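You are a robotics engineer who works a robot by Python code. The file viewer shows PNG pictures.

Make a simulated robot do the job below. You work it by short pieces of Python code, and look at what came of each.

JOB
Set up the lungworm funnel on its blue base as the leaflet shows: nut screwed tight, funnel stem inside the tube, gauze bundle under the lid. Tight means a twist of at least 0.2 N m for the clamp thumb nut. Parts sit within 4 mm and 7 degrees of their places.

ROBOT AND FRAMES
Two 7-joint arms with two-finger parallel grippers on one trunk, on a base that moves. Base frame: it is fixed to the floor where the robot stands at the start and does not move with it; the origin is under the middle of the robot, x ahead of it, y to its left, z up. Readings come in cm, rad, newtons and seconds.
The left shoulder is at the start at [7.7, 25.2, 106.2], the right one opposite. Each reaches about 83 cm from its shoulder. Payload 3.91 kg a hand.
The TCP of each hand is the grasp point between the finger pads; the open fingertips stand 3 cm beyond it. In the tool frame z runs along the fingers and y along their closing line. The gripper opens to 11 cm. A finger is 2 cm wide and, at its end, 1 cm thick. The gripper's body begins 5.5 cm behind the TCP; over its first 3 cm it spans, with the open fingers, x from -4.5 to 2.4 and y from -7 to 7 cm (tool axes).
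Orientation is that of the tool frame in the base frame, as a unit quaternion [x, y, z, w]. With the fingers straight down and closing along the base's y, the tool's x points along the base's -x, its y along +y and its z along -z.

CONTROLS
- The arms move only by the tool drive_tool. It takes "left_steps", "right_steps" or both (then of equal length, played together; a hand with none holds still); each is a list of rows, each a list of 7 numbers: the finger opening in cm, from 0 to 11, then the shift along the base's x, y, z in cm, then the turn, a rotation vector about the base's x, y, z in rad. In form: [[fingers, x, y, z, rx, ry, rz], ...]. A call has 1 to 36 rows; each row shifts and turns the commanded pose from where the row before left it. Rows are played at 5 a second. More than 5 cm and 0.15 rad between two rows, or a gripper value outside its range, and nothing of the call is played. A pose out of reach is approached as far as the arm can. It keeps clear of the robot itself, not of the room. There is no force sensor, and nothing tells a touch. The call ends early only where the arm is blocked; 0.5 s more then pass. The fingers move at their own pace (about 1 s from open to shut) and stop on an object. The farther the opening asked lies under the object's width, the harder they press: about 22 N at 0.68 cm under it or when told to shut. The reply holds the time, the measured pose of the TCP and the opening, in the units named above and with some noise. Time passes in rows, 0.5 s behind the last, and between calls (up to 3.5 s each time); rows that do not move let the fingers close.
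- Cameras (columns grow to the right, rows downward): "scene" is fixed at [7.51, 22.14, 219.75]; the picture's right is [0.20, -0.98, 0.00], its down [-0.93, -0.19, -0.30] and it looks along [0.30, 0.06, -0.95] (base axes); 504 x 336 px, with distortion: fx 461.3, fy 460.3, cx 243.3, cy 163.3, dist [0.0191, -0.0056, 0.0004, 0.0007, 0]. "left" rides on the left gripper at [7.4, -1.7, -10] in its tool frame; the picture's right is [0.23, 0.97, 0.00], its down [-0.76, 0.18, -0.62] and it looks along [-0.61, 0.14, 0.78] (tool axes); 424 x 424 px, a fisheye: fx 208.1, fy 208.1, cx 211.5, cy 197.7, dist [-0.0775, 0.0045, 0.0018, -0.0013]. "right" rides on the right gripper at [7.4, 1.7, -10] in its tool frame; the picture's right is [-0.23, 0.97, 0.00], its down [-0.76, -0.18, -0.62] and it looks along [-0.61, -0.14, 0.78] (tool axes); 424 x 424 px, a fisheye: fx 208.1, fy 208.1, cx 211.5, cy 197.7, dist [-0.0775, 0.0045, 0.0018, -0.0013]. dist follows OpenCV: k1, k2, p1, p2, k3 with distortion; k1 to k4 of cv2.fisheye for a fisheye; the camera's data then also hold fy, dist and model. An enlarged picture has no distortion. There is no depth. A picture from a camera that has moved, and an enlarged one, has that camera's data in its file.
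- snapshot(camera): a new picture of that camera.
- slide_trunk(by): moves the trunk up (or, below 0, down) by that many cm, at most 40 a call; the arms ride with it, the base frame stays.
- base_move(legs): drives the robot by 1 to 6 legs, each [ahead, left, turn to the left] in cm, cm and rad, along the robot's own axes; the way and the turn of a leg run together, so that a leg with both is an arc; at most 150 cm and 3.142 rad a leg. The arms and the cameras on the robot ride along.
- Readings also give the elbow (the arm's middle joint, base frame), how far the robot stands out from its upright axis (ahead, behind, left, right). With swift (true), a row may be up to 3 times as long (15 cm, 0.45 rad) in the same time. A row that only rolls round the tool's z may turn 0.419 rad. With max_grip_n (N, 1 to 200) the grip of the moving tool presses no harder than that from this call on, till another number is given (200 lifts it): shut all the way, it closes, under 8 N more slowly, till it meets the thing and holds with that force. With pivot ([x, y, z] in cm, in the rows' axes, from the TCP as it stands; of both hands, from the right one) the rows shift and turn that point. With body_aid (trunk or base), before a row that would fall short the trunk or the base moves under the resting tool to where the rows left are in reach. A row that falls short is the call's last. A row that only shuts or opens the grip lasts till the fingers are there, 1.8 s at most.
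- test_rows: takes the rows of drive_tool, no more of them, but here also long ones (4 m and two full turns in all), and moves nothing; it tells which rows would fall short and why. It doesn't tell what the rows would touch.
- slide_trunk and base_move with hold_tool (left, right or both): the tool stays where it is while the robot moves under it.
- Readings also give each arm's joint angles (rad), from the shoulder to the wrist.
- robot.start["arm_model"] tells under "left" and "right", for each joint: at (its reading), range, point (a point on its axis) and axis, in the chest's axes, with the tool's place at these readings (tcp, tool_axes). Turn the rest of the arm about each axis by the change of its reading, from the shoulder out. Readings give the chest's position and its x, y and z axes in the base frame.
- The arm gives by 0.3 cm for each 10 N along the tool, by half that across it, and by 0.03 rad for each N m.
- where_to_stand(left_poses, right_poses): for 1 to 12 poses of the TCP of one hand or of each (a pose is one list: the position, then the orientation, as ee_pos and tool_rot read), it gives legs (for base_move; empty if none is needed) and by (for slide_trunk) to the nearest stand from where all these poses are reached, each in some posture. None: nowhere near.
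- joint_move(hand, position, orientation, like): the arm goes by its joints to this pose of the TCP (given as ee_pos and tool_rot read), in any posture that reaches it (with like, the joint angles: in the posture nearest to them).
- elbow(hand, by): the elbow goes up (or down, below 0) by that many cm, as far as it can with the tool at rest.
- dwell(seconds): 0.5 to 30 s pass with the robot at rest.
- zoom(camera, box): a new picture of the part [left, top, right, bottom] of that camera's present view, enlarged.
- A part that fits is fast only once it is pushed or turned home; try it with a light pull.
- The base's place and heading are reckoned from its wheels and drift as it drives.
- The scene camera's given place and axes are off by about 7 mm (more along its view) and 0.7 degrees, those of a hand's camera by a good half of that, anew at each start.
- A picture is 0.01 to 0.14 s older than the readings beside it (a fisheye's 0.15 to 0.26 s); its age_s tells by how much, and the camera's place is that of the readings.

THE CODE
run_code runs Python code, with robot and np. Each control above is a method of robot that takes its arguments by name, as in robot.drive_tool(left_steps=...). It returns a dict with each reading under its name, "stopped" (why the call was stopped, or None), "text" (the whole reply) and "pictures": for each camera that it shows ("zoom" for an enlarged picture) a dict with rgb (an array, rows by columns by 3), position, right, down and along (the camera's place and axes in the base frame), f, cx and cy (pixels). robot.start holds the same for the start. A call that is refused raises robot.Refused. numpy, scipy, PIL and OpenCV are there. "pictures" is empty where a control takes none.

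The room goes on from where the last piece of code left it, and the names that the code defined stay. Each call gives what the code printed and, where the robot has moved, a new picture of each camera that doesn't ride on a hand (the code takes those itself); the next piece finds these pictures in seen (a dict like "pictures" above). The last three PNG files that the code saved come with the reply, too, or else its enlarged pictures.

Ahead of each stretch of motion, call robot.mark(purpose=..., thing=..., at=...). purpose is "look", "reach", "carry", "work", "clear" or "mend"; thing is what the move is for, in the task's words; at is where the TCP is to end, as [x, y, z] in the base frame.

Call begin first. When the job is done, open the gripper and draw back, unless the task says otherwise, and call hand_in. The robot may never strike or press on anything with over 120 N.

Request:
begin()

```text
The code runs in /workdir/runs/start0.
clock: 0.0
left_ee_pos: [40.04, 16.46, 107.44]
left_tool_rot: [-0.001, 1.0, -0.001, 0.001]
left_opening: 11.0
left_joint angles: [2.44, 0.705, -1.271, 2.026, 2.023, -1.895, 1.435]
left_elbow: [33.43, 44.81, 115.74]
right_ee_pos: [39.45, -17.71, 113.37]
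right_tool_rot: [-0.001, 1.0, -0.001, 0.0]
right_opening: 11.0
right_joint angles: [2.527, 0.686, -1.203, 1.918, -1.025, 2.011, -1.726]
right_elbow: [32.65, -43.99, 117.72]
trunk travel left (down, up): [-32.5, 18.9]
robot x, y, heading: [-0.4, -0.29, 0.003]
stands out: [44.6, 31.1, 51.7, 51.4]
chest position: [6.03, -0.0, 107.33]
chest axes: [[0.8457, 0.0, -0.5337], [0.0, 1.0, 0.0], [0.5337, 0.0, 0.8457]]
at 0 s; pictures: scene
```

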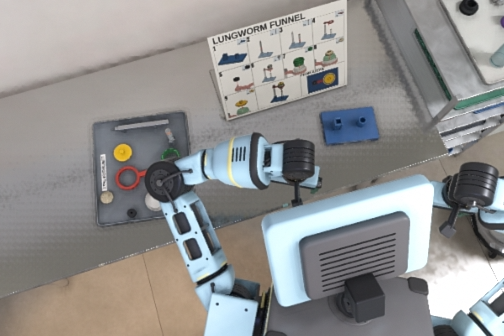

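```python
from PIL import Image
import json
print({k:v for k,v in robot.start.items() if k not in ('pictures',)})
def save(p,name):
    Image.fromarray(np.asarray(p['rgb']).astype(np.uint8)).save(name)
r=robot.zoom(camera='scene',box=[200,0,360,125]); save(r['pictures']['zoom'],'leaf.png'); print({k:(v if k!='rgb' else v.shape) for k,v in r['pictures']['zoom'].items()})
r=robot.zoom(camera='scene',box=[85,105,205,230]); save(r['pictures']['zoom'],'tray.png')
r=robot.zoom(camera='scene',box=[310,95,390,155]); save(r['pictures']['zoom'],'base.png')
```

```text
{'stopped': None, 'text': 'clock: 0.0\nleft_ee_pos: [40.04, 16.46, 107.44]\nleft_tool_rot: [-0.001, 1.0, -0.001, 0.001]\nleft_opening: 11.0\nleft_joint angles: [2.44, 0.705, -1.271, 2.026, 2.023, -1.895, 1.435]\nleft_elbow: [33.43, 44.81, 115.74]\nright_ee_pos: [39.45, -17.71, 113.37]\nright_tool_rot: [-0.001, 1.0, -0.001, 0.0]\nright_opening: 11.0\nright_joint angles: [2.527, 0.686, -1.203, 1.918, -1.025, 2.011, -1.726]\nright_elbow: [32.65, -43.99, 117.72]\ntrunk travel left (down, up): [-32.5, 18.9]\nrobot x, y, heading: [-0.4, -0.29, 0.003]\nstands out: [44.6, 31.1, 51.7, 51.4]\nchest position: [6.03, -0.0, 107.33]\nchest axes: [[0.8457, 0.0, -0.5337], [0.0, 1.0, 0.0], [0.5337, 0.0, 0.8457]]', 'clock': 0.0, 'left_ee_pos': [40.04, 16.46, 107.44], 'left_tool_rot': [-0.001, 1.0, -0.001, 0.001], 'left_opening': 11.0, 'left_joint angles': [2.44, 0.705, -1.271, 2.026, 2.023, -1.895, 1.435], 'left_elbow': [33.43, 44.81, 115.74], 'right_ee_pos': [39.45, -17.71, 113.37], 'right_tool_rot': [-0.001, 1.0, -0.001, 0.0], 'right_opening': 11.0, 'right_joint angles': [2.527, 0.686, -1.203, 1.918, -1.025, 2.011, -1.726], 'right_elbow': [32.65, -43.99, 117.72], 'trunk travel left (down, up)': [-32.5, 18.9], 'robot x, y, heading':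 [-0.4, -0.29, 0.003], 'stands out': [44.6, 31.1, 51.7, 51.4], 'chest position': [6.03, -0.0, 107.33], 'chest axes': [[0.8457, 0.0, -0.5337], [0.0, 1.0, 0.0], [0.5337, 0.0, 0.8457]], 'arm_model': {'left': {'at': [2.44049, 0.70441, -1.26973, 2.02615, 2.02249, -1.89613, 1.43518], 'range': [[-1.15192, 2.96706], [-0.40143, 2.56563], [-2.56563, 2.56563], [0.03491, 2.51327], [-2.86234, 2.86234], [-2.00713, 2.00713], [-3.00197, 3.00197]], 'point': [[2.0, 18.2, 0.0], [2.0, 25.2, 0.0], [6.91, 31.67, 5.81], [18.87, 44.57, 21.37], [19.82, 36.13, 27.16], [18.54, 16.52, 34.26], [21.47, 16.52, 29.61]], 'axis': [[0.0, -1.0, 0.0], [-0.7642, 0.0, 0.645], [-0.4915, -0.6476, -0.5823], [0.8536, -0.2259, -0.4693], [0.0614, 0.9384, -0.3401], [-0.838, -0.1367, -0.5283], [-0.5334, 0.0009, 0.8458]], 'slides': [False, False, False, False, False, False, False], 'tcp': [28.68, 16.51, 18.19], 'tool_axes': [[-0.8458, -0.0014, -0.5334], [-0.0007, 1.0, -0.0015], [0.5334, -0.0009, -0.8458]]}, 'right': {'at': [2.52724, 0.68644, -1.20183, 1.91847, -1.02538, 2.00992, -1.72578], 'range': [[-1.15192, 2.96706], [-0.40143, 2.56563], [-2.56563, 2.56563], [0.03491, 2.51327], [-2.86234, 2.86234], [-2.00713, 2.00713], [-3.00197, 3.00197]], 'point': [[2.0, -18.2, 0.0], [2.0, -25.2, 0.0], [6.45, -31.53, 6.31], [16.98, -44.13, 23.11], [17.21, -36.39, 29.87], [14.94, -17.7, 38.94], [17.88, -17.7, 34.28]], 'axis': [[0.0, -1.0, 0.0], [0.8171, 0.0, -0.5765], [0.4459, -0.6337, 0.6321], [-0.8939, -0.279, 0.3509], [-0.1087, 0.8942, 0.4342], [-0.8356, 0.1544, -0.5273], [0.5337, 0.0, -0.8457]], 'slides': [False, False, False, False, False, False, False], 'tcp': [25.08, -17.7, 22.87], 'tool_axes': [[-0.8457, 0.0001, -0.5337], [0.0, 1.0, 0.0], [0.5337, 0.0, -0.8457]]}}}
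{'position': array([  7.51,  22.14, 219.75]), 'right': array([ 0.1986, -0.9801,  0.    ]), 'down': array([-0.9346, -0.1894, -0.3011]), 'along': array([ 0.2951,  0.0598, -0.9536]), 'f': 1224.3, 'cx': 154.8, 'cy': 433.5, 'age_s': 0.107, 'rgb': (332, 504, 3)}
at 0 s; pictures: leaf.png, tray.png, base.png
```

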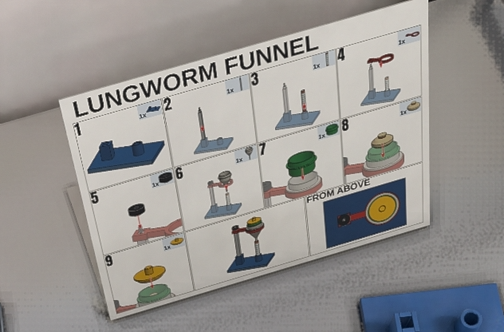

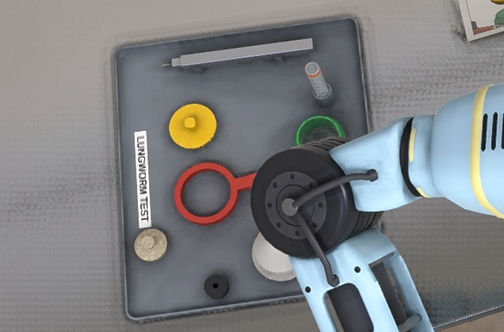

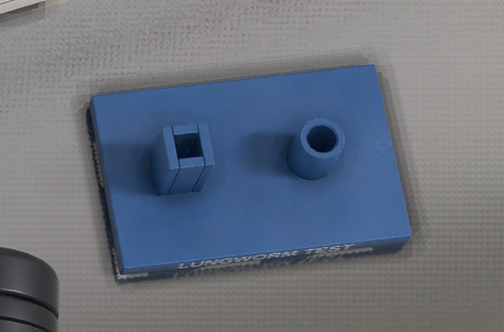

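```python
def Z(cam,box,name,scale=2):
    r=robot.zoom(camera=cam,box=box); p=r['pictures']['zoom']
    im=Image.fromarray(np.asarray(p['rgb']).astype(np.uint8))
    im=im.resize((im.width*scale,im.height*scale),Image.LANCZOS); im.save(name); return p
Z('scene',[208,22,286,74],'l1.png')
Z('scene',[272,5,350,57],'l2.png')
Z('scene',[215,58,293,122],'l3.png')
```

```text
at 0 s; pictures: l1.png, l2.png, l3.png
```

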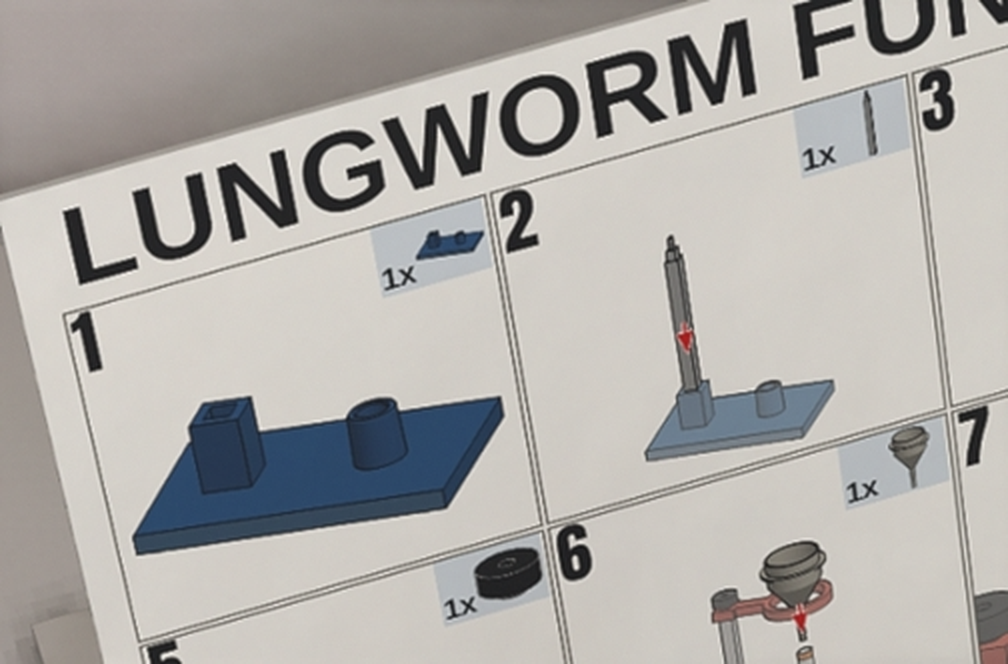

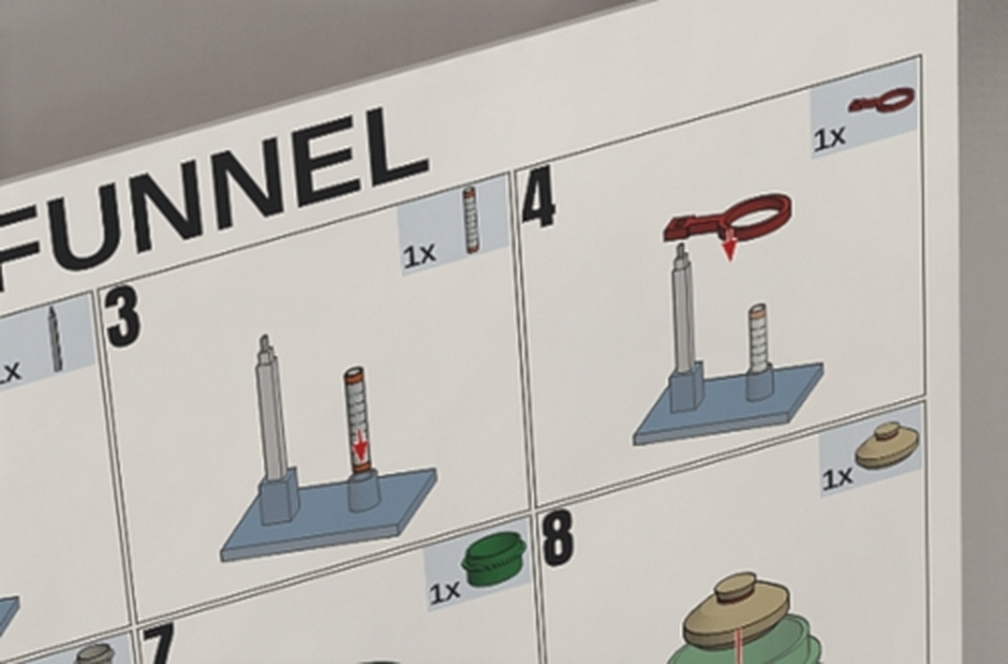

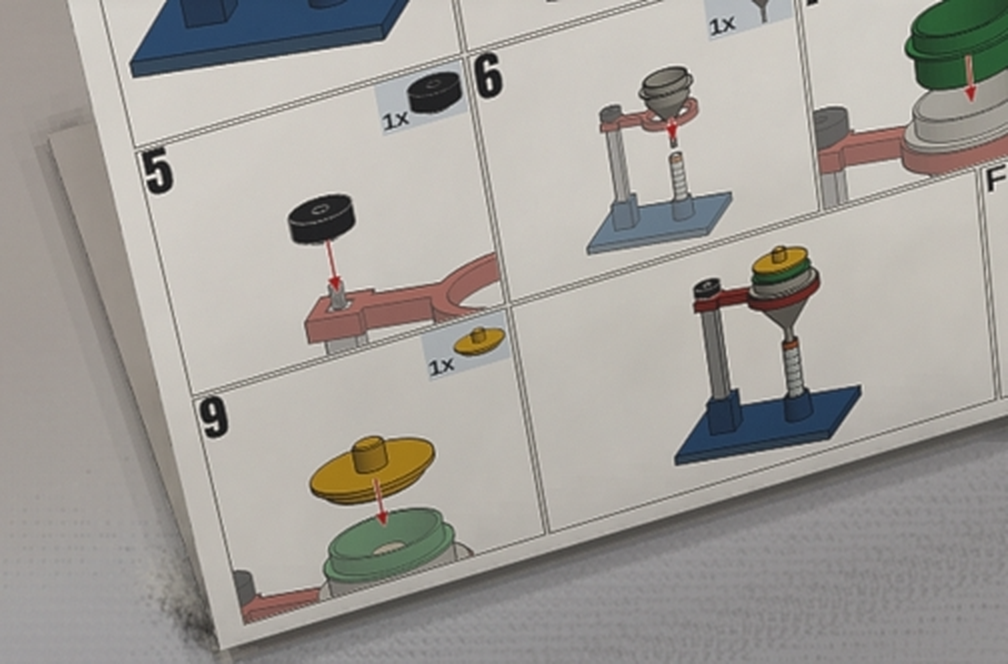

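```python
Z('scene',[275,45,353,100],'l4.png')
for c in ('left','right'):
    r=robot.snapshot(camera=c); p=r['pictures'][c]
    im=Image.fromarray(np.asarray(p['rgb']).astype(np.uint8)); im.resize((848,848),Image.LANCZOS).save(c+'.png')
    print({k:(v if k!='rgb' else v.shape) for k,v in p.items()})
```

```text
{'position': array([ 32.55,  14.71, 117.49]), 'right': array([-2.271e-01,  9.738e-01,  5.000e-04]), 'down': array([0.7617, 0.1774, 0.6233]), 'along': array([ 0.6069,  0.1419, -0.782 ]), 'f': 208.1, 'cx': 211.5, 'cy': 197.7, 'fy': 208.1, 'dist': array([-0.0775,  0.0045,  0.0018, -0.0013]), 'model': 'fisheye', 'age_s': 0.197, 'rgb': (424, 424, 3)}
{'position': array([ 32.1 , -15.91, 123.34]), 'right': array([ 0.227 ,  0.9739, -0.    ]), 'down': array([ 0.7616, -0.1775,  0.6232]), 'along': array([ 0.607 , -0.1414, -0.7821]), 'f': 208.1, 'cx': 211.5, 'cy': 197.7, 'fy': 208.1, 'dist': array([-0.0775,  0.0045,  0.0018, -0.0013]), 'model': 'fisheye', 'age_s': 0.247, 'rgb': (424, 424, 3)}
at 0 s; pictures: l4.png, left.png, right.png
```

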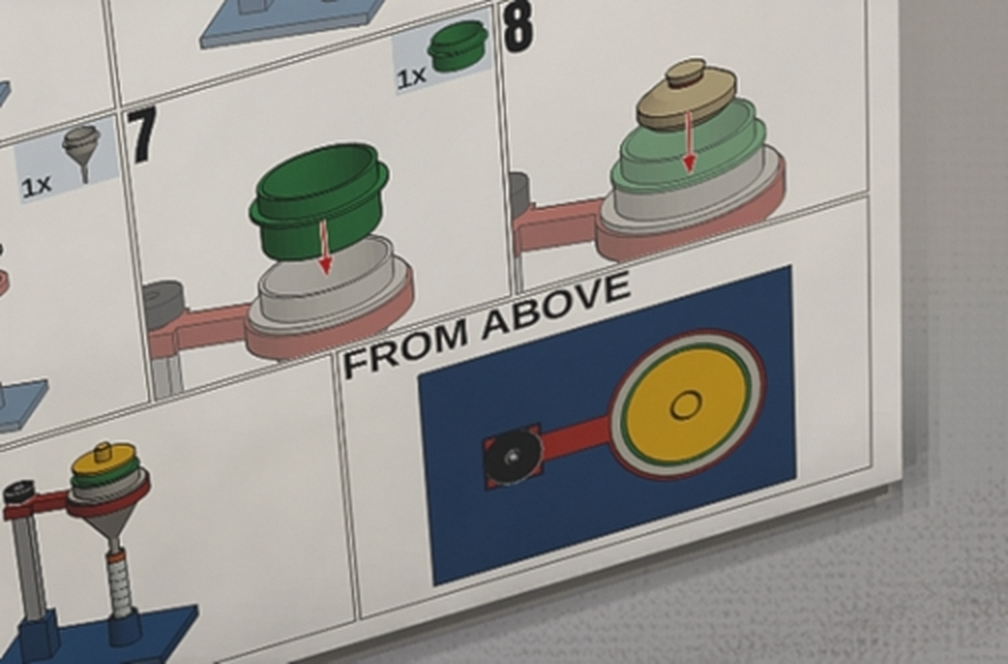

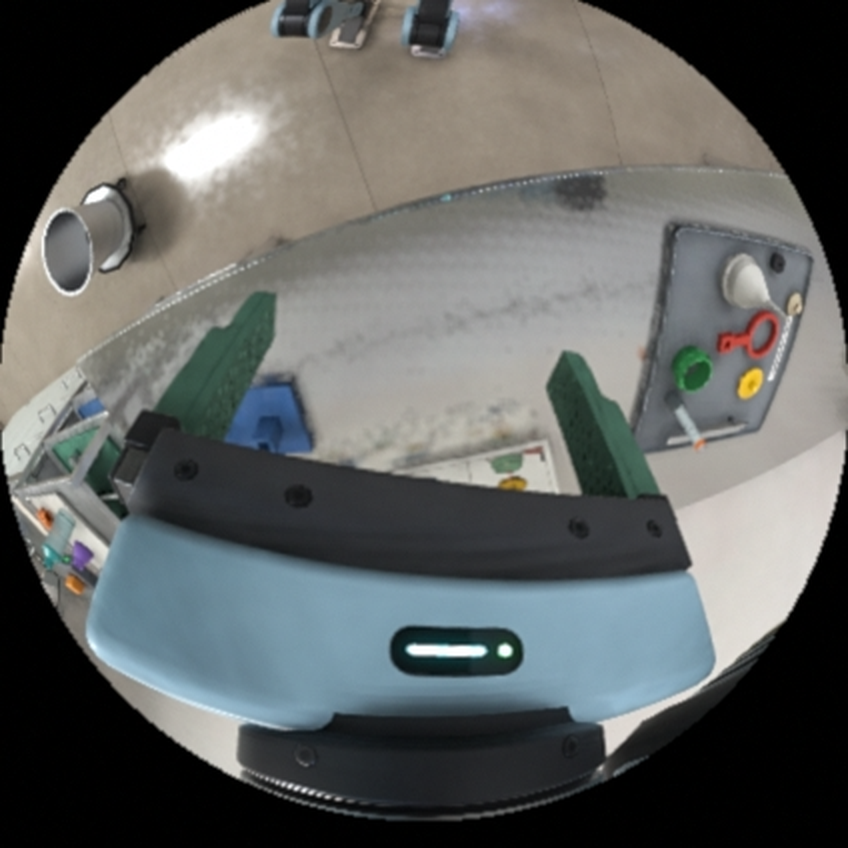

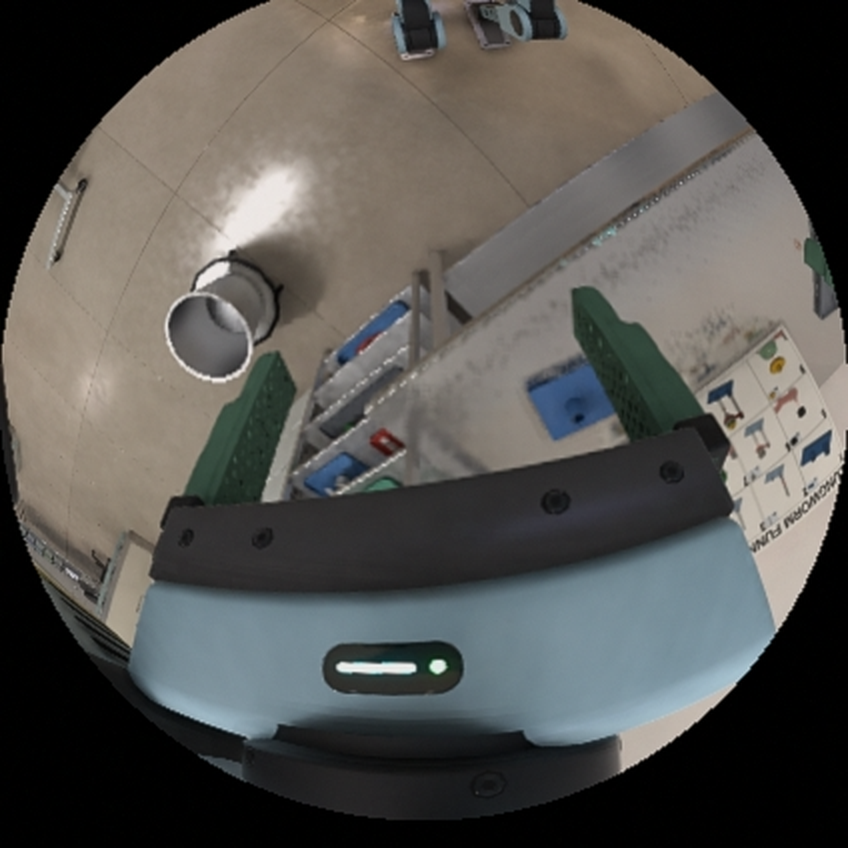

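```python
P={}
P['Lt0']=Z('left',[315,105,415,235],'a.png')
P['St0']=Z('scene',[105,108,185,165],'b.png')
P['St1']=Z('scene',[92,155,182,228],'c.png')
for k in P: print({a:(v if a!='rgb' else v.shape) for a,v in P[k].items()})
```

```text
{'position': array([ 32.55,  14.71, 117.49]), 'right': array([-2.271e-01,  9.738e-01,  5.000e-04]), 'down': array([0.7617, 0.1774, 0.6233]), 'along': array([ 0.6069,  0.1419, -0.782 ]), 'f': 170.5, 'cx': 58.2, 'cy': 365.5, 'age_s': 0.197, 'rgb': (424, 424, 3)}
{'position': array([  7.51,  22.14, 219.75]), 'right': array([ 0.1986, -0.9801,  0.    ]), 'down': array([-0.9346, -0.1894, -0.3011]), 'along': array([ 0.2951,  0.0598, -0.9536]), 'f': 2680.8, 'cx': 822.7, 'cy': 321.9, 'age_s': 0.107, 'rgb': (332, 504, 3)}
{'position': array([  7.51,  22.14, 219.75]), 'right': array([ 0.1986, -0.9801,  0.    ]), 'down': array([-0.9346, -0.1894, -0.3011]), 'along': array([ 0.2951,  0.0598, -0.9536]), 'f': 2093.0, 'cx': 733.7, 'cy': 37.6, 'age_s': 0.107, 'rgb': (332, 504, 3)}
at 0 s; pictures: a.png, b.png, c.png
```

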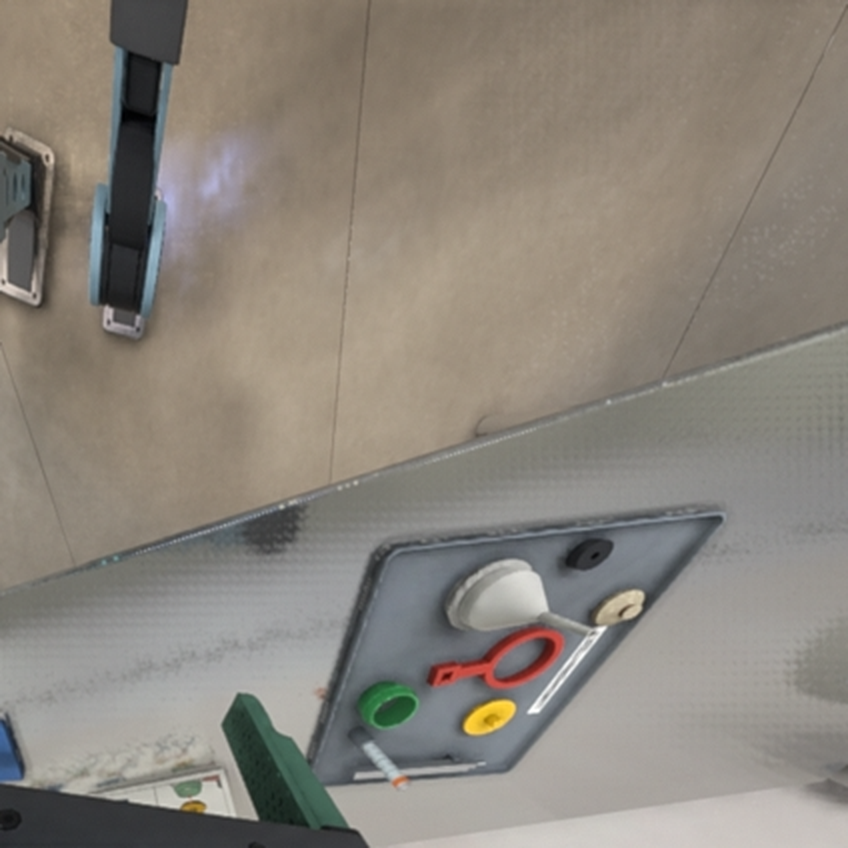

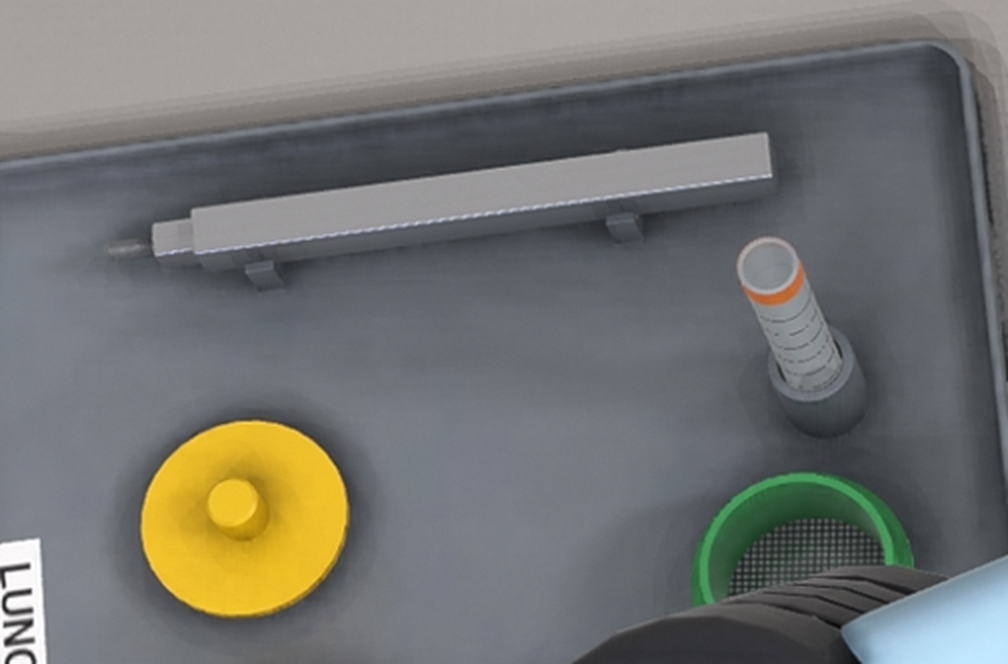

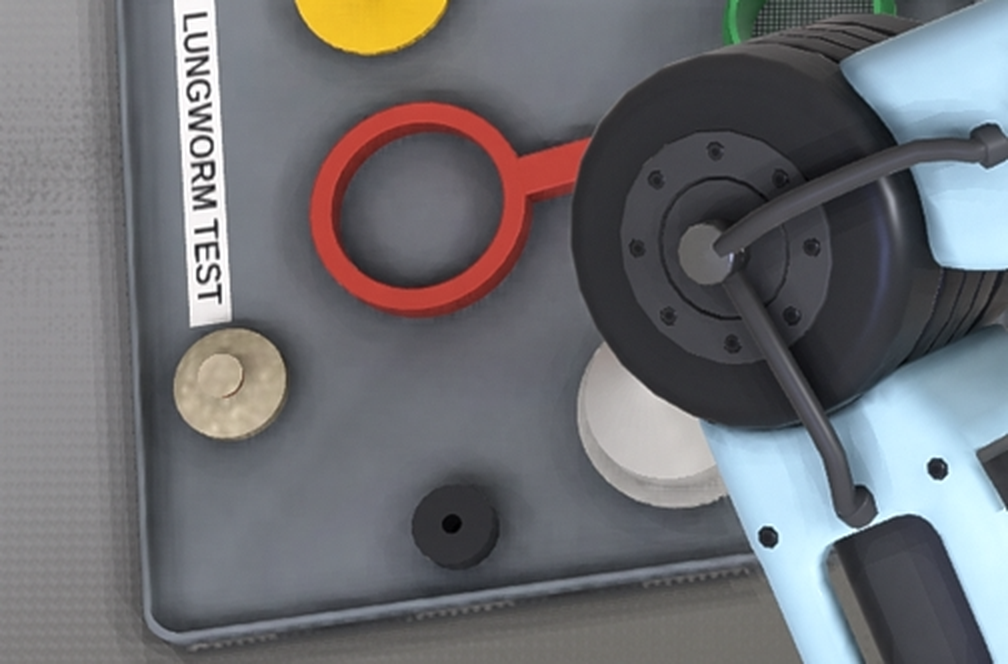

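```python
P['L1']=Z('left',[355,120,405,170],'a.png')
P['L2']=Z('left',[330,155,390,230],'b.png')
P['R1']=Z('right',[255,170,315,230],'c.png')
for k in ('L1','L2','R1'): print({a:(v if a!='rgb' else v.shape) for a,v in P[k].items()})
```

```text
{'position': array([ 32.55,  14.71, 117.49]), 'right': array([-2.271e-01,  9.738e-01,  5.000e-04]), 'down': array([0.7617, 0.1774, 0.6233]), 'along': array([ 0.6069,  0.1419, -0.782 ]), 'f': 457.5, 'cx': -403.3, 'cy': 416.8, 'age_s': 0.197, 'rgb': (424, 424, 3)}
{'position': array([ 32.55,  14.71, 117.49]), 'right': array([-2.271e-01,  9.738e-01,  5.000e-04]), 'down': array([0.7617, 0.1774, 0.6233]), 'along': array([ 0.6069,  0.1419, -0.782 ]), 'f': 625.2, 'cx': -414.1, 'cy': 237.2, 'age_s': 0.197, 'rgb': (424, 424, 3)}
{'position': array([ 32.1 , -15.91, 123.34]), 'right': array([ 0.227 ,  0.9739, -0.    ]), 'down': array([ 0.7616, -0.1775,  0.6232]), 'along': array([ 0.607 , -0.1414, -0.7821]), 'f': 1214.4, 'cx': -258.9, 'cy': 196.4, 'age_s': 0.247, 'rgb': (424, 424, 3)}
at 0 s; pictures: a.png, b.png, c.png
```

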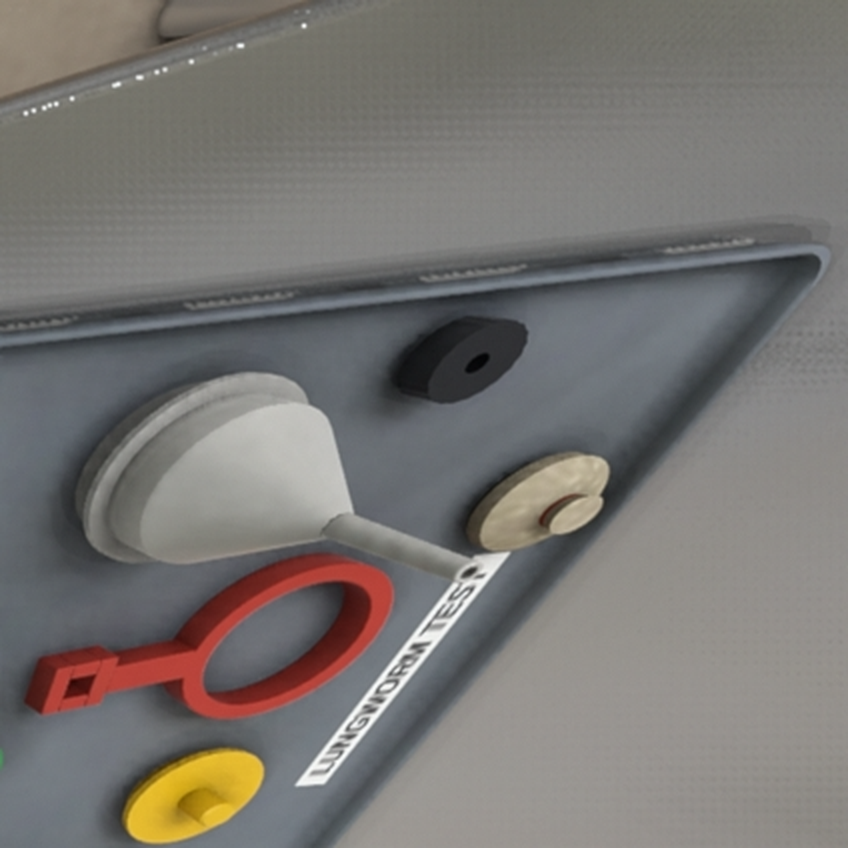

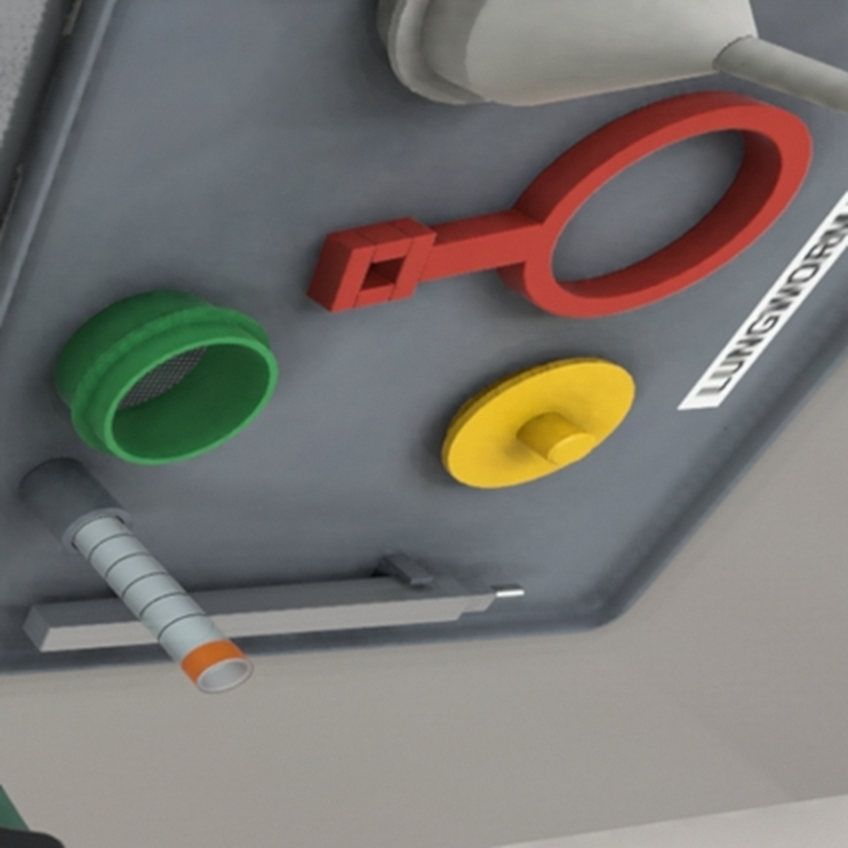

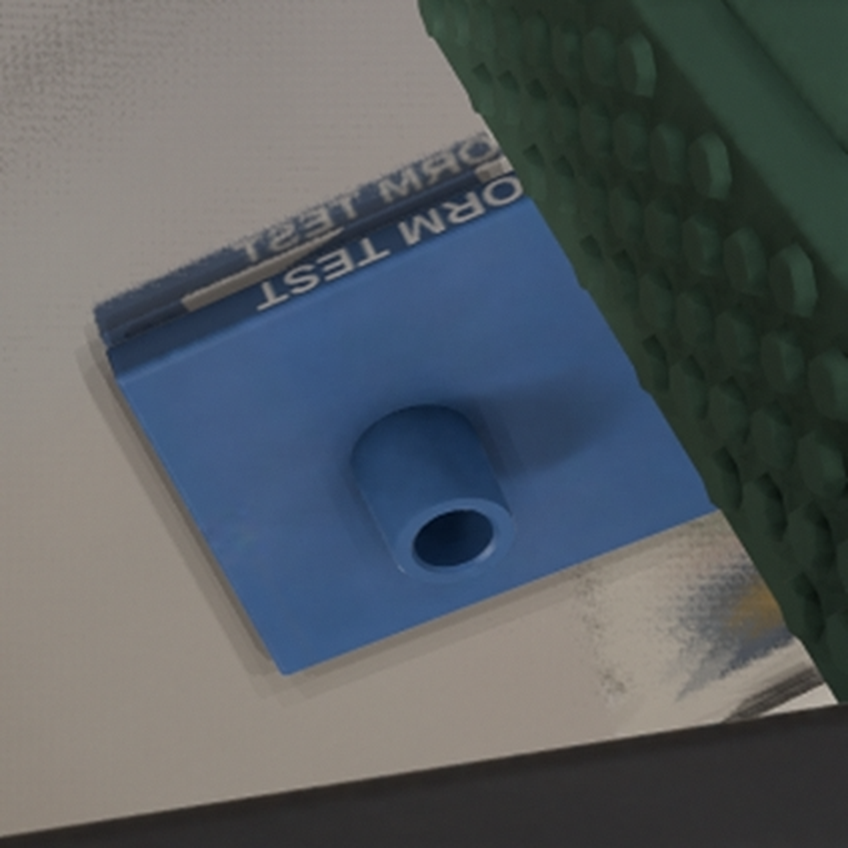

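```python
from scipy.spatial.transform import Rotation as Rot
from scipy.optimize import least_squares
import cv2
np.set_printoptions(precision=2,suppress=True,linewidth=150)
def axes(p):
    return np.array([p['right'],p['down'],p['along']],float)
def ray(p,u,v,s=2):
    u=(u+0.5)/s-0.5; v=(v+0.5)/s-0.5
    if p.get('model')=='fisheye':
        K=np.array([[p['f'],0,p['cx']],[0,p['fy'],p['cy']],[0,0,1]])
        x,y=cv2.fisheye.undistortPoints(np.array([[[u,v]]],float),K,np.array(p['dist'],float))[0,0]
    elif 'dist' in p:
        K=np.array([[p['f'],0,p['cx']],[0,p['fy'],p['cy']],[0,0,1]])
        x,y=cv2.undistortPoints(np.array([[[u,v]]],float),K,np.array(p['dist'],float))[0,0]
    else:
        x=(u-p['cx'])/p['f']; y=(v-p['cy'])/p['f']
    d=np.array([x,y,1])@axes(p)
    return np.array(p['position'],float),d/np.linalg.norm(d)
def proj(p,X,s=2):
    X=np.atleast_2d(np.array(X,float))
    c=(X-np.array(p['position']))@axes(p).T
    if p.get('model')=='fisheye':
        r=np.hypot(c[:,0],c[:,1]); th=np.arctan2(r,c[:,2]); k=p['dist']
        td=th*(1+k[0]*th**2+k[1]*th**4+k[2]*th**6+k[3]*th**8)
        uv=np.c_[p['f']*td*c[:,0]/r+p['cx'],p['fy']*td*c[:,1]/r+p['cy']]
    else:
        uv=np.c_[p['f']*c[:,0]/c[:,2]+p['cx'],p['f']*c[:,1]/c[:,2]+p['cy']]
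    return (uv+0.5)*s-0.5
def onz(p,u,v,z,s=2):
    o,d=ray(p,u,v,s); return o+d*(z-o[2])/d[2]
def tri(*obs):
    A=np.zeros((3,3));b=np.zeros(3);rs=[]
    for ob in obs:
        o,d=ray(*ob); M=np.eye(3)-np.outer(d,d); A+=M;b+=M@o; rs.append((o,M))
    X=np.linalg.solve(A,b)
    return X,np.array([np.linalg.norm(M@(X-o)) for o,M in rs])
P['Sb']=Z('scene',[310,95,390,155],'a.png')
print('nut top',tri((P['St1'],452,523),(P['L1'],478,362)))
print('gauze knob',tri((P['St1'],220,376),(P['L1'],576,514)))
print('lid knob',tri((P['St0'],232,502),(P['L2'],571,448)))
print('tube top',tri((P['St0'],769,264),(P['L2'],224,675)))
print('post tip',tri((P['St0'],108,249),(P['L2'],523,591)))
print('post end top near',tri((P['St0'],772,177),(P['L2'],50,628)))
print('post end top far',tri((P['St0'],767,133),(P['L2'],41,651)))
print('label corner',tri((P['St1'],191,326),(P['L1'],510,553)))
print('label corner',tri((P['St0'],39,539),(P['L2'],678,409)))
print('ring centre',tri((P['St1'],418,205),(P['L1'],294,644)))
print('round socket',tri((P['Sb'],643,275),(P['R1'],454,538)))
print('base corner',tri((P['Sb'],750,130),(P['R1'],286,674)))
print('base corner',tri((P['Sb'],823,472),(P['R1'],120,380)))
```

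```text
nut top (array([28.65, 61.31, 81.04]), array([0.46, 0.46]))
gauze knob (array([31.96, 70.2 , 81.57]), array([0.52, 0.52]))
lid knob (array([46.97, 69.17, 82.14]), array([0.51, 0.51]))
tube top (array([53.71, 54.51, 90.06]), array([0.44, 0.44]))
post tip (array([53.54, 74.76, 81.54]), array([0.45, 0.45]))
post end top near (array([58.98, 56.97, 82.34]), array([0.48, 0.48]))
post end top far (array([60.19, 57.41, 82.4 ]), array([0.46, 0.46]))
label corner (array([33.82, 72.34, 79.66]), array([0.54, 0.54]))
label corner (array([45.55, 74.89, 79.85]), array([0.53, 0.53]))
ring centre (array([39.09, 65.3 , 81.26]), array([0.44, 0.44]))
round socket (array([71.09, -3.49, 84.3 ]), array([0.04, 0.04]))
base corner (array([77.65, -6.52, 81.43]), array([0.1, 0.1]))
base corner (array([67.2 , -9.83, 81.75]), array([0.03, 0.03]))
at 0 s; pictures: a.png
```

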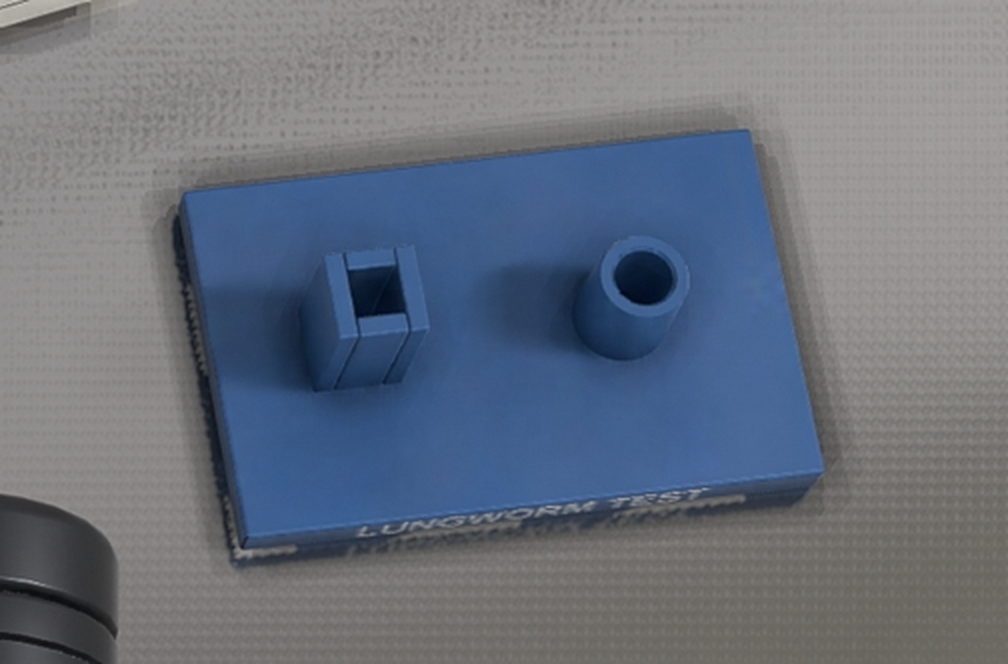

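```python
S0=robot.start['pictures']['scene']; print({a:(v if a!='rgb' else v.shape) for a,v in S0.items()})
L0=robot.snapshot(camera='left')['pictures']['left']; R0=robot.snapshot(camera='right')['pictures']['right']
for nm,(u,v) in dict(edgeL=(0,297),edgeM=(150,249),edgeR=(445,153),backL=(0,97),backR=(200,41),leafFL=(228,120),leafFR=(347,86),trayNL=(97,226),trayFL=(94,122),trayFR=(186,111),rightend1=(365,5),rightend2=(410,100)).items():
    print(nm,onz(S0,u,v,80,1))
print('edge in R', onz(R0,460,338,80),onz(R0,740,135,80))
print('band lower on floor', onz(R0,450,268,0),onz(R0,715,95,0))
print('wheels', onz(L0,430,55,0),onz(L0,345,47,0),onz(L0,295,35,0), onz(R0,418,57,0),onz(R0,490,47,0),onz(R0,545,38,0))
Z('right',[200,30,380,190],'a.png')
Z('right',[180,0,300,60],'b.png')
Z('left',[120,0,250,60],'c.png')
```

```text
{'position': array([  7.51,  22.14, 219.75]), 'right': array([ 0.2 , -0.98,  0.  ]), 'down': array([-0.93, -0.19, -0.3 ]), 'along': array([ 0.3 ,  0.06, -0.95]), 'f': 461.3, 'cx': 243.3, 'cy': 163.3, 'fy': 460.3, 'dist': array([ 0.02, -0.01,  0.  ,  0.  ,  0.  ]), 'model': 'radial', 'age_s': 0.107, 'rgb': (336, 504, 3)}
edgeL [-3.09 91.9  80.  ]
edgeM [18.75 52.96 80.  ]
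edgeR [ 66.91 -31.39  80.  ]
backL [ 57.39 114.53  80.  ]
backR [91.41 54.45 80.  ]
leafFL [64.36 38.77 80.  ]
leafFR [84.32  2.28 80.  ]
trayNL [22.29 70.53 80.  ]
trayFL [54.97 81.5  80.  ]
trayFR [64.75 53.   80.  ]
rightend1 [117.23   0.31  80.  ]
rightend2 [ 83.31 -18.79  80.  ]
edge in R [ 58.01 -17.41  80.  ] [33.11 25.75 80.  ]
band lower on floor [ 79.59 -18.4    0.  ] [20.07 91.43  0.  ]
wheels [ 9.63 11.2   0.  ] [ 10.52 -12.27   0.  ] [  6.47 -28.13   0.  ] [  8.83 -12.07   0.  ] [8.68 8.95 0.  ] [ 5.97 26.55  0.  ]
at 0 s; pictures: a.png, b.png, c.png
```

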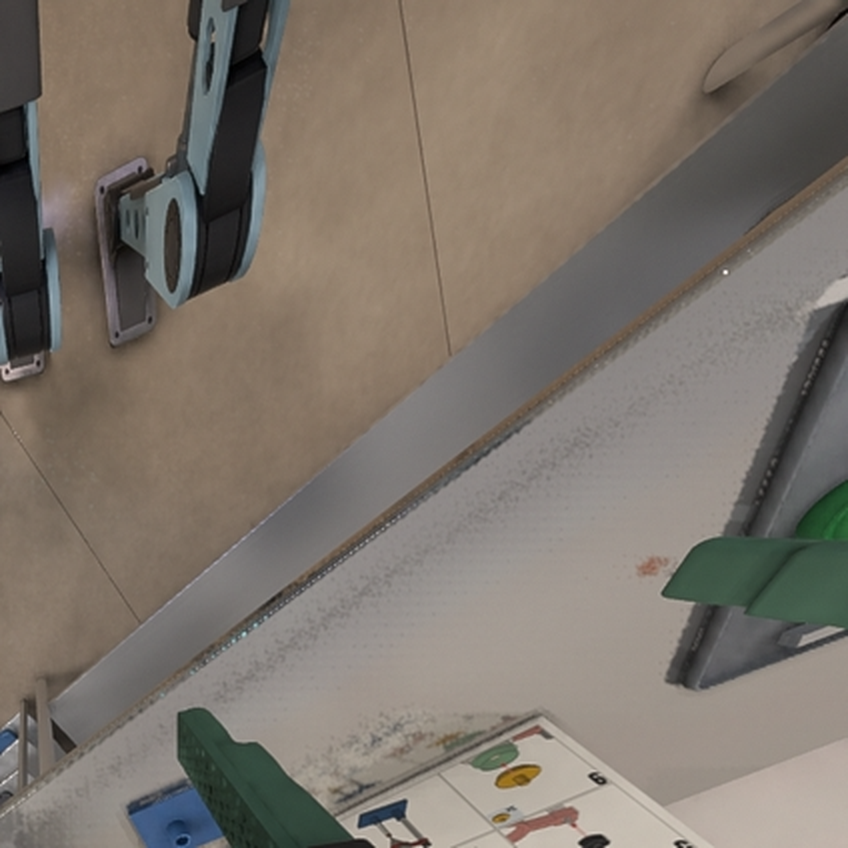

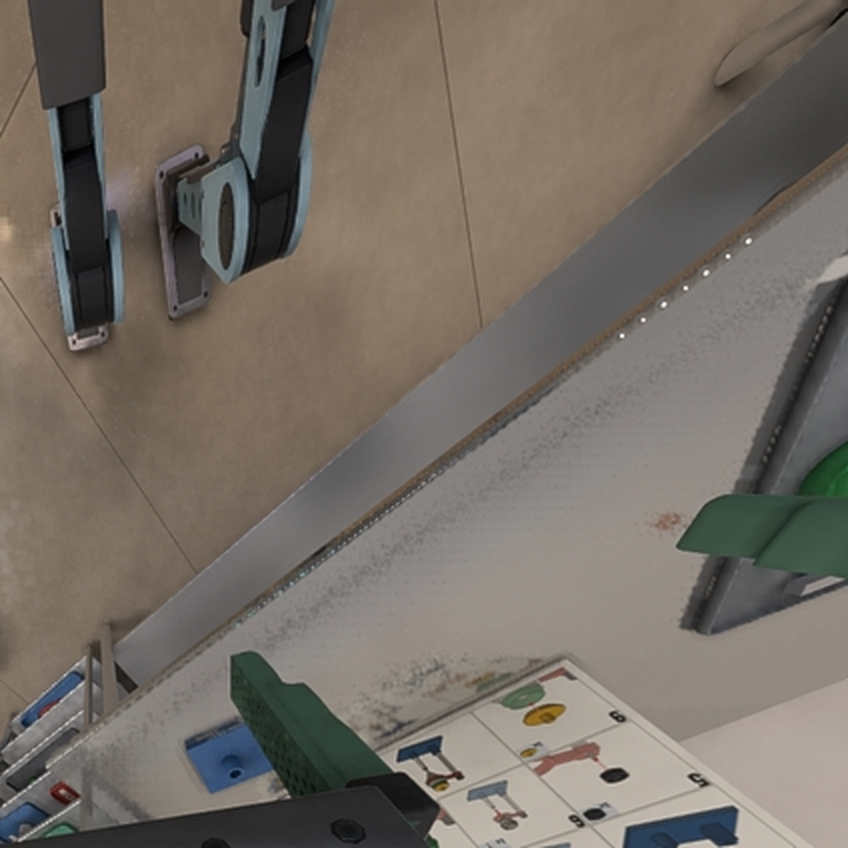

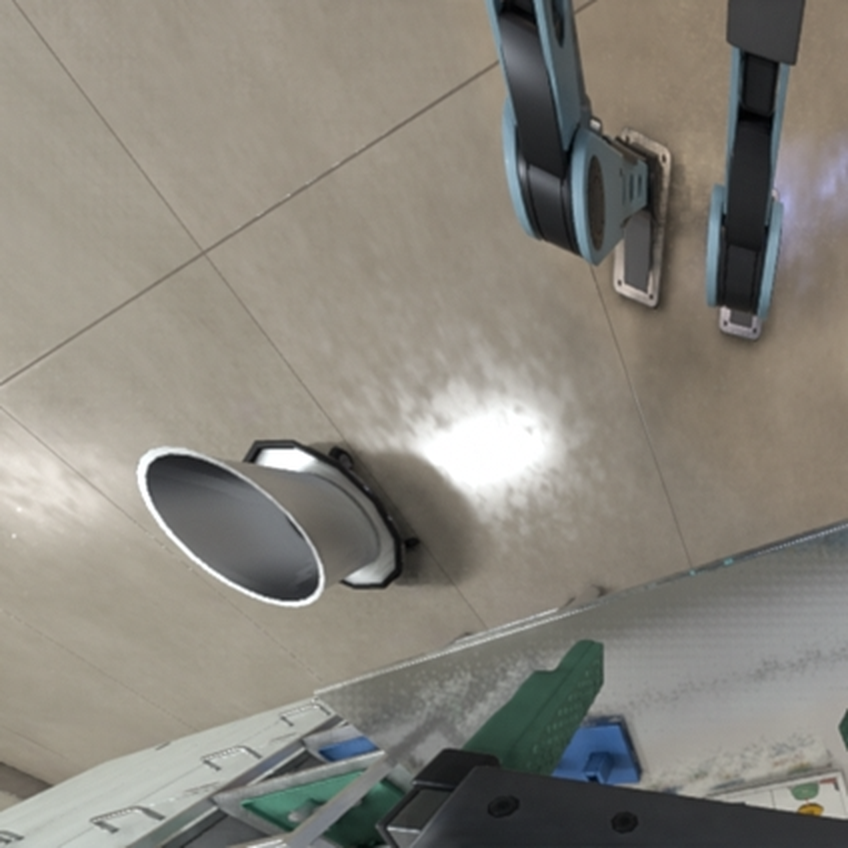

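```python
AM=robot.start['arm_model']
def fk(hand,q,full=False):
    m=AM[hand]; R=np.eye(3); t=np.zeros(3); pts=[];axs=[]
    for i in range(7):
        a=np.array(m['axis'][i]);a/=np.linalg.norm(a); p=np.array(m['point'][i])
        pts.append(R@p+t); axs.append(R@a)
        Ri=Rot.from_rotvec(a*(q[i]-m['at'][i])).as_matrix()
        t=R@(p-Ri@p)+t; R=R@Ri
    T=R@np.array(m['tcp'])+t; Rt=R@Rot.from_matrix(np.array(m['tool_axes']).T).as_matrix()
    return (T,Rt,np.array(pts),np.array(axs)) if full else (T,Rt)
def chest_at(x,y,h,z=107.33,fw=6.43,tilt=0.563):
    Rz=Rot.from_euler('z',h).as_matrix()
    return np.array([x,y,0])+Rz@np.array([fw,0.29,z]), Rz@Rot.from_euler('y',tilt).as_matrix()
def ik(hand,ch,pos,Rm,q0=None,iters=150):
    c,Rc=ch; p=Rc.T@(np.array(pos)-c); Rg=Rc.T@Rm
    m=AM[hand]; lo,hi=np.array(m['range']).T
    q=np.array(m['at'] if q0 is None else q0,float)
    for it in range(iters):
        T,Rt,pts,axs=fk(hand,q,True)
        e=np.r_[(p-T)/30,Rot.from_matrix(Rg@Rt.T).as_rotvec()]
        if np.linalg.norm(e)<1e-4: break
        J=np.vstack([np.cross(axs,T-pts).T/30,axs.T])
        w=np.ones(7)
        for _ in range(3):
            Jw=J*w; dq=w*(Jw.T@np.linalg.solve(Jw@Jw.T+1e-3*np.eye(6),e))
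            bad=((q+dq*0.2>hi-0.03)&(dq>0))|((q+dq*0.2<lo+0.03)&(dq<0))
            if not (bad&(w>0)).any(): break
            w[bad]=0
        n=np.abs(dq).max()
        if n>0.25: dq*=0.25/n
        q=np.clip(q+dq,lo+0.03,hi-0.03)
    return q,np.linalg.norm(e)*30
def RT(yaw,tilt=0):
    # yaw: azimuth (deg) of the camera's look (= -x of tool when upright); tilt>0 leans fingers toward that azimuth
    return (Rot.from_euler('z',yaw,degrees=True)*Rot.from_euler('y',-tilt,degrees=True)*Rot.from_quat([0,1,0,0])).as_matrix()
def Q(Rm): return [float(a) for a in Rot.from_matrix(Rm).as_quat()]
def pose(p,Rm): return [float(a) for a in p]+Q(Rm)
Lp=[pose([56,67,83],RT(107)),pose([32,70.2,83.5],RT(60)),pose([28.6,61.3,83],RT(60)),pose([47,69,84],RT(60)),pose([68.7,4.2,103],RT(-30)),pose([71.1,-3.5,106],RT(-30)),pose([71.1,-3.5,90],RT(-30))]
Rp=[pose([71.1,-3.5,106],RT(30)),pose([68.7,4.2,88],RT(60,50))]
print(robot.where_to_stand(left_poses=Lp,right_poses=Rp))
print(robot.where_to_stand(left_poses=Lp))
for z in (130,140,150): print(z,[onz(S0,u,v,z,1) for u,v in ((262,215),(428,176),(432,268),(277,305))])
```

```text
{'stopped': None, 'text': 'legs: [[22.5, 0.0, 0.0]]\nby: 0.0', 'legs': [[22.5, 0.0, 0.0]], 'by': 0.0, 'pictures': {}}
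{'stopped': None, 'text': 'legs: [[22.5, 0.0, 0.0]]\nby: 0.0', 'legs': [[22.5, 0.0, 0.0]], 'by': 0.0, 'pictures': {}}
130 [array([ 25.53,  22.03, 130.  ]), array([ 40.05,  -9.24, 130.  ]), array([ 21.95, -11.41, 130.  ]), array([  9.44,  16.16, 130.  ])]
140 [array([ 23.52,  22.05, 140.  ]), array([ 36.42,  -5.75, 140.  ]), array([ 20.34,  -7.68, 140.  ]), array([  9.23,  16.82, 140.  ])]
150 [array([ 21.51,  22.06, 150.  ]), array([ 32.79,  -2.25, 150.  ]), array([ 18.73,  -3.94, 150.  ]), array([  9.01,  17.49, 150.  ])]
at 0 s; pictures: scene
```

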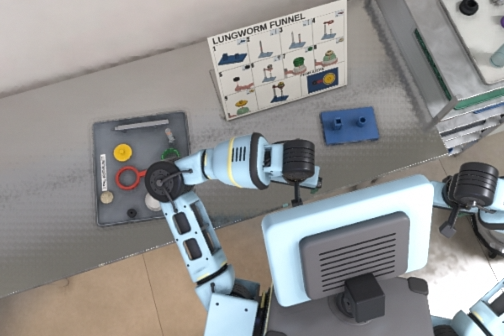

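```python
def circ(p,pts,z,s=2):
    X=np.array([onz(p,u,v,z,s)[:2] for u,v in pts])
    A=np.c_[2*X,np.ones(len(X))]; b=(X**2).sum(1); c=np.linalg.lstsq(A,b,rcond=None)[0]
    return c[:2],2*np.sqrt(c[2]+c[0]**2+c[1]**2)
p=P['St0']
c=[onz(p,u,v,82.4) for u,v in ((192,210),(767,133),(772,177),(197,254))]
print('post',c,[np.linalg.norm(c[i]-c[(i+1)%4]) for i in range(4)], np.degrees(np.arctan2(*(c[0]-c[1])[1::-1])))
c=[onz(p,u,v,82.2) for u,v in ((152,224),(192,219),(196,250),(156,255))]
print('tenon',[np.linalg.norm(c[i]-c[(i+1)%4]) for i in range(4)])
print('tube',circ(p,[(737,266),(769,236),(801,262),(770,292)],90), circ(p,[(742,266),(769,241),(796,262),(770,288)],90))
print('holder',circ(p,[(769,366),(812,401),(856,360)],83))
print('lid',circ(p,[(142,520),(248,420),(347,515),(240,617)],80.7),circ(p,[(208,502),(232,479),(257,502),(232,526)],82.2))
print('sieve',circ(p,[(698,575),(805,472),(899,545)],83))
p=P['St1']
print('ring',circ(p,[(310,210),(425,101),(525,200),(412,310)],81.2),circ(p,[(332,210),(423,122),(504,202),(414,289)],81.2))
print('gauze',circ(p,[(174,385),(232,328),(286,382),(228,439)],80.8),circ(p,[(198,376),(220,354),(243,376),(220,398)],81.6))
print('nut',circ(p,[(412,524),(452,484),(492,523),(452,563)],81.1),circ(p,[(442,523),(452,513),(462,523),(452,533)],81.1))
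print('funnel',circ(p,[(577,405),(610,478),(680,507)],81.2))
p=P['Sb']
c=[onz(p,u,v,81.4) for u,v in ((185,193),(750,130),(823,472),(246,540))]
print('base',c,[np.linalg.norm(c[i]-c[(i+1)%4]) for i in range(4)],np.degrees(np.arctan2(*(c[0]-c[1])[1::-1])))
c=[onz(p,u,v,85.4) for u,v in ((326,253),(413,244),(429,329),(341,338))]
print('sq out',np.mean(c,0),[np.linalg.norm(c[i]-c[(i+1)%4]) for i in range(4)])
c=[onz(p,u,v,85.4) for u,v in ((347,269),(398,264),(407,313),(356,319))]
print('sq in',np.mean(c,0),[np.linalg.norm(c[i]-c[(i+1)%4]) for i in range(4)])
print('round',circ(p,[(599,278),(642,235),(689,276),(645,318)],84.4),circ(p,[(613,279),(642,251),(673,277),(645,305)],84.4))
Z('scene',[325,108,375,140],'a.png')
Z('scene',[228,60,268,88],'b.png')
Z('scene',[258,78,298,106],'c.png')
```

```text
post [array([54.36, 72.53, 82.4 ]), array([59.73, 57.56, 82.4 ]), array([58.49, 57.1 , 82.4 ]), array([53.13, 72.03, 82.4 ])] [np.float64(15.905591223767013), np.float64(1.329774267832885), np.float64(15.863460265915652), np.float64(1.3246310046618242)] 109.75185347763842
tenon [np.float64(1.1013726846685952), np.float64(0.9368580197474385), np.float64(1.0993328622992273), np.float64(0.9367092454470316)]
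tube (array([53.29, 54.64]), np.float64(1.6120354908866237)) (array([53.27, 54.64]), np.float64(1.3572546383582924))
holder (array([53.27, 54.55]), np.float64(2.370575181621442))
lid (array([46.47, 69.22]), np.float64(5.657882891886777)) (array([46.42, 69.15]), np.float64(1.3413148139546338))
sieve (array([47.43, 53.43]), np.float64(5.447354264512213))
ring (array([38.66, 65.29]), np.float64(7.417275756260729)) (array([38.65, 65.27]), np.float64(5.930547281340698))
gauze (array([31.39, 69.95]), np.float64(3.8392475387127587)) (array([31.44, 70.06]), np.float64(1.5282080383977685))
nut (array([28.18, 61.16]), np.float64(2.692750904473196)) (array([28.19, 61.16]), np.float64(0.6777992371541167))
funnel (array([34.07, 54.36]), np.float64(7.785485394488123))
base [array([72.41,  9.5 , 81.4 ]), array([77.75, -6.61, 81.4 ]), array([67.38, -9.94, 81.4 ]), array([61.98,  6.16, 81.4 ])] [np.float64(16.97235205708954), np.float64(10.888349937640198), np.float64(16.977966622336353), np.float64(10.955249010550162)] 108.32119585456685
sq out [68.62  4.05 85.4 ] [np.float64(2.5178838660404717), np.float64(2.6319516255927047), np.float64(2.5324920520250647), np.float64(2.627366001250862)]
sq in [68.61  4.06 85.4 ] [np.float64(1.4728603441584496), np.float64(1.5163437430843498), np.float64(1.473624489743861), np.float64(1.5461501079201405)]
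round (array([71.04, -3.53]), np.float64(2.585467970915794)) (array([70.99, -3.51]), np.float64(1.7034858413792817))
at 0 s; pictures: a.png, b.png, c.png
```

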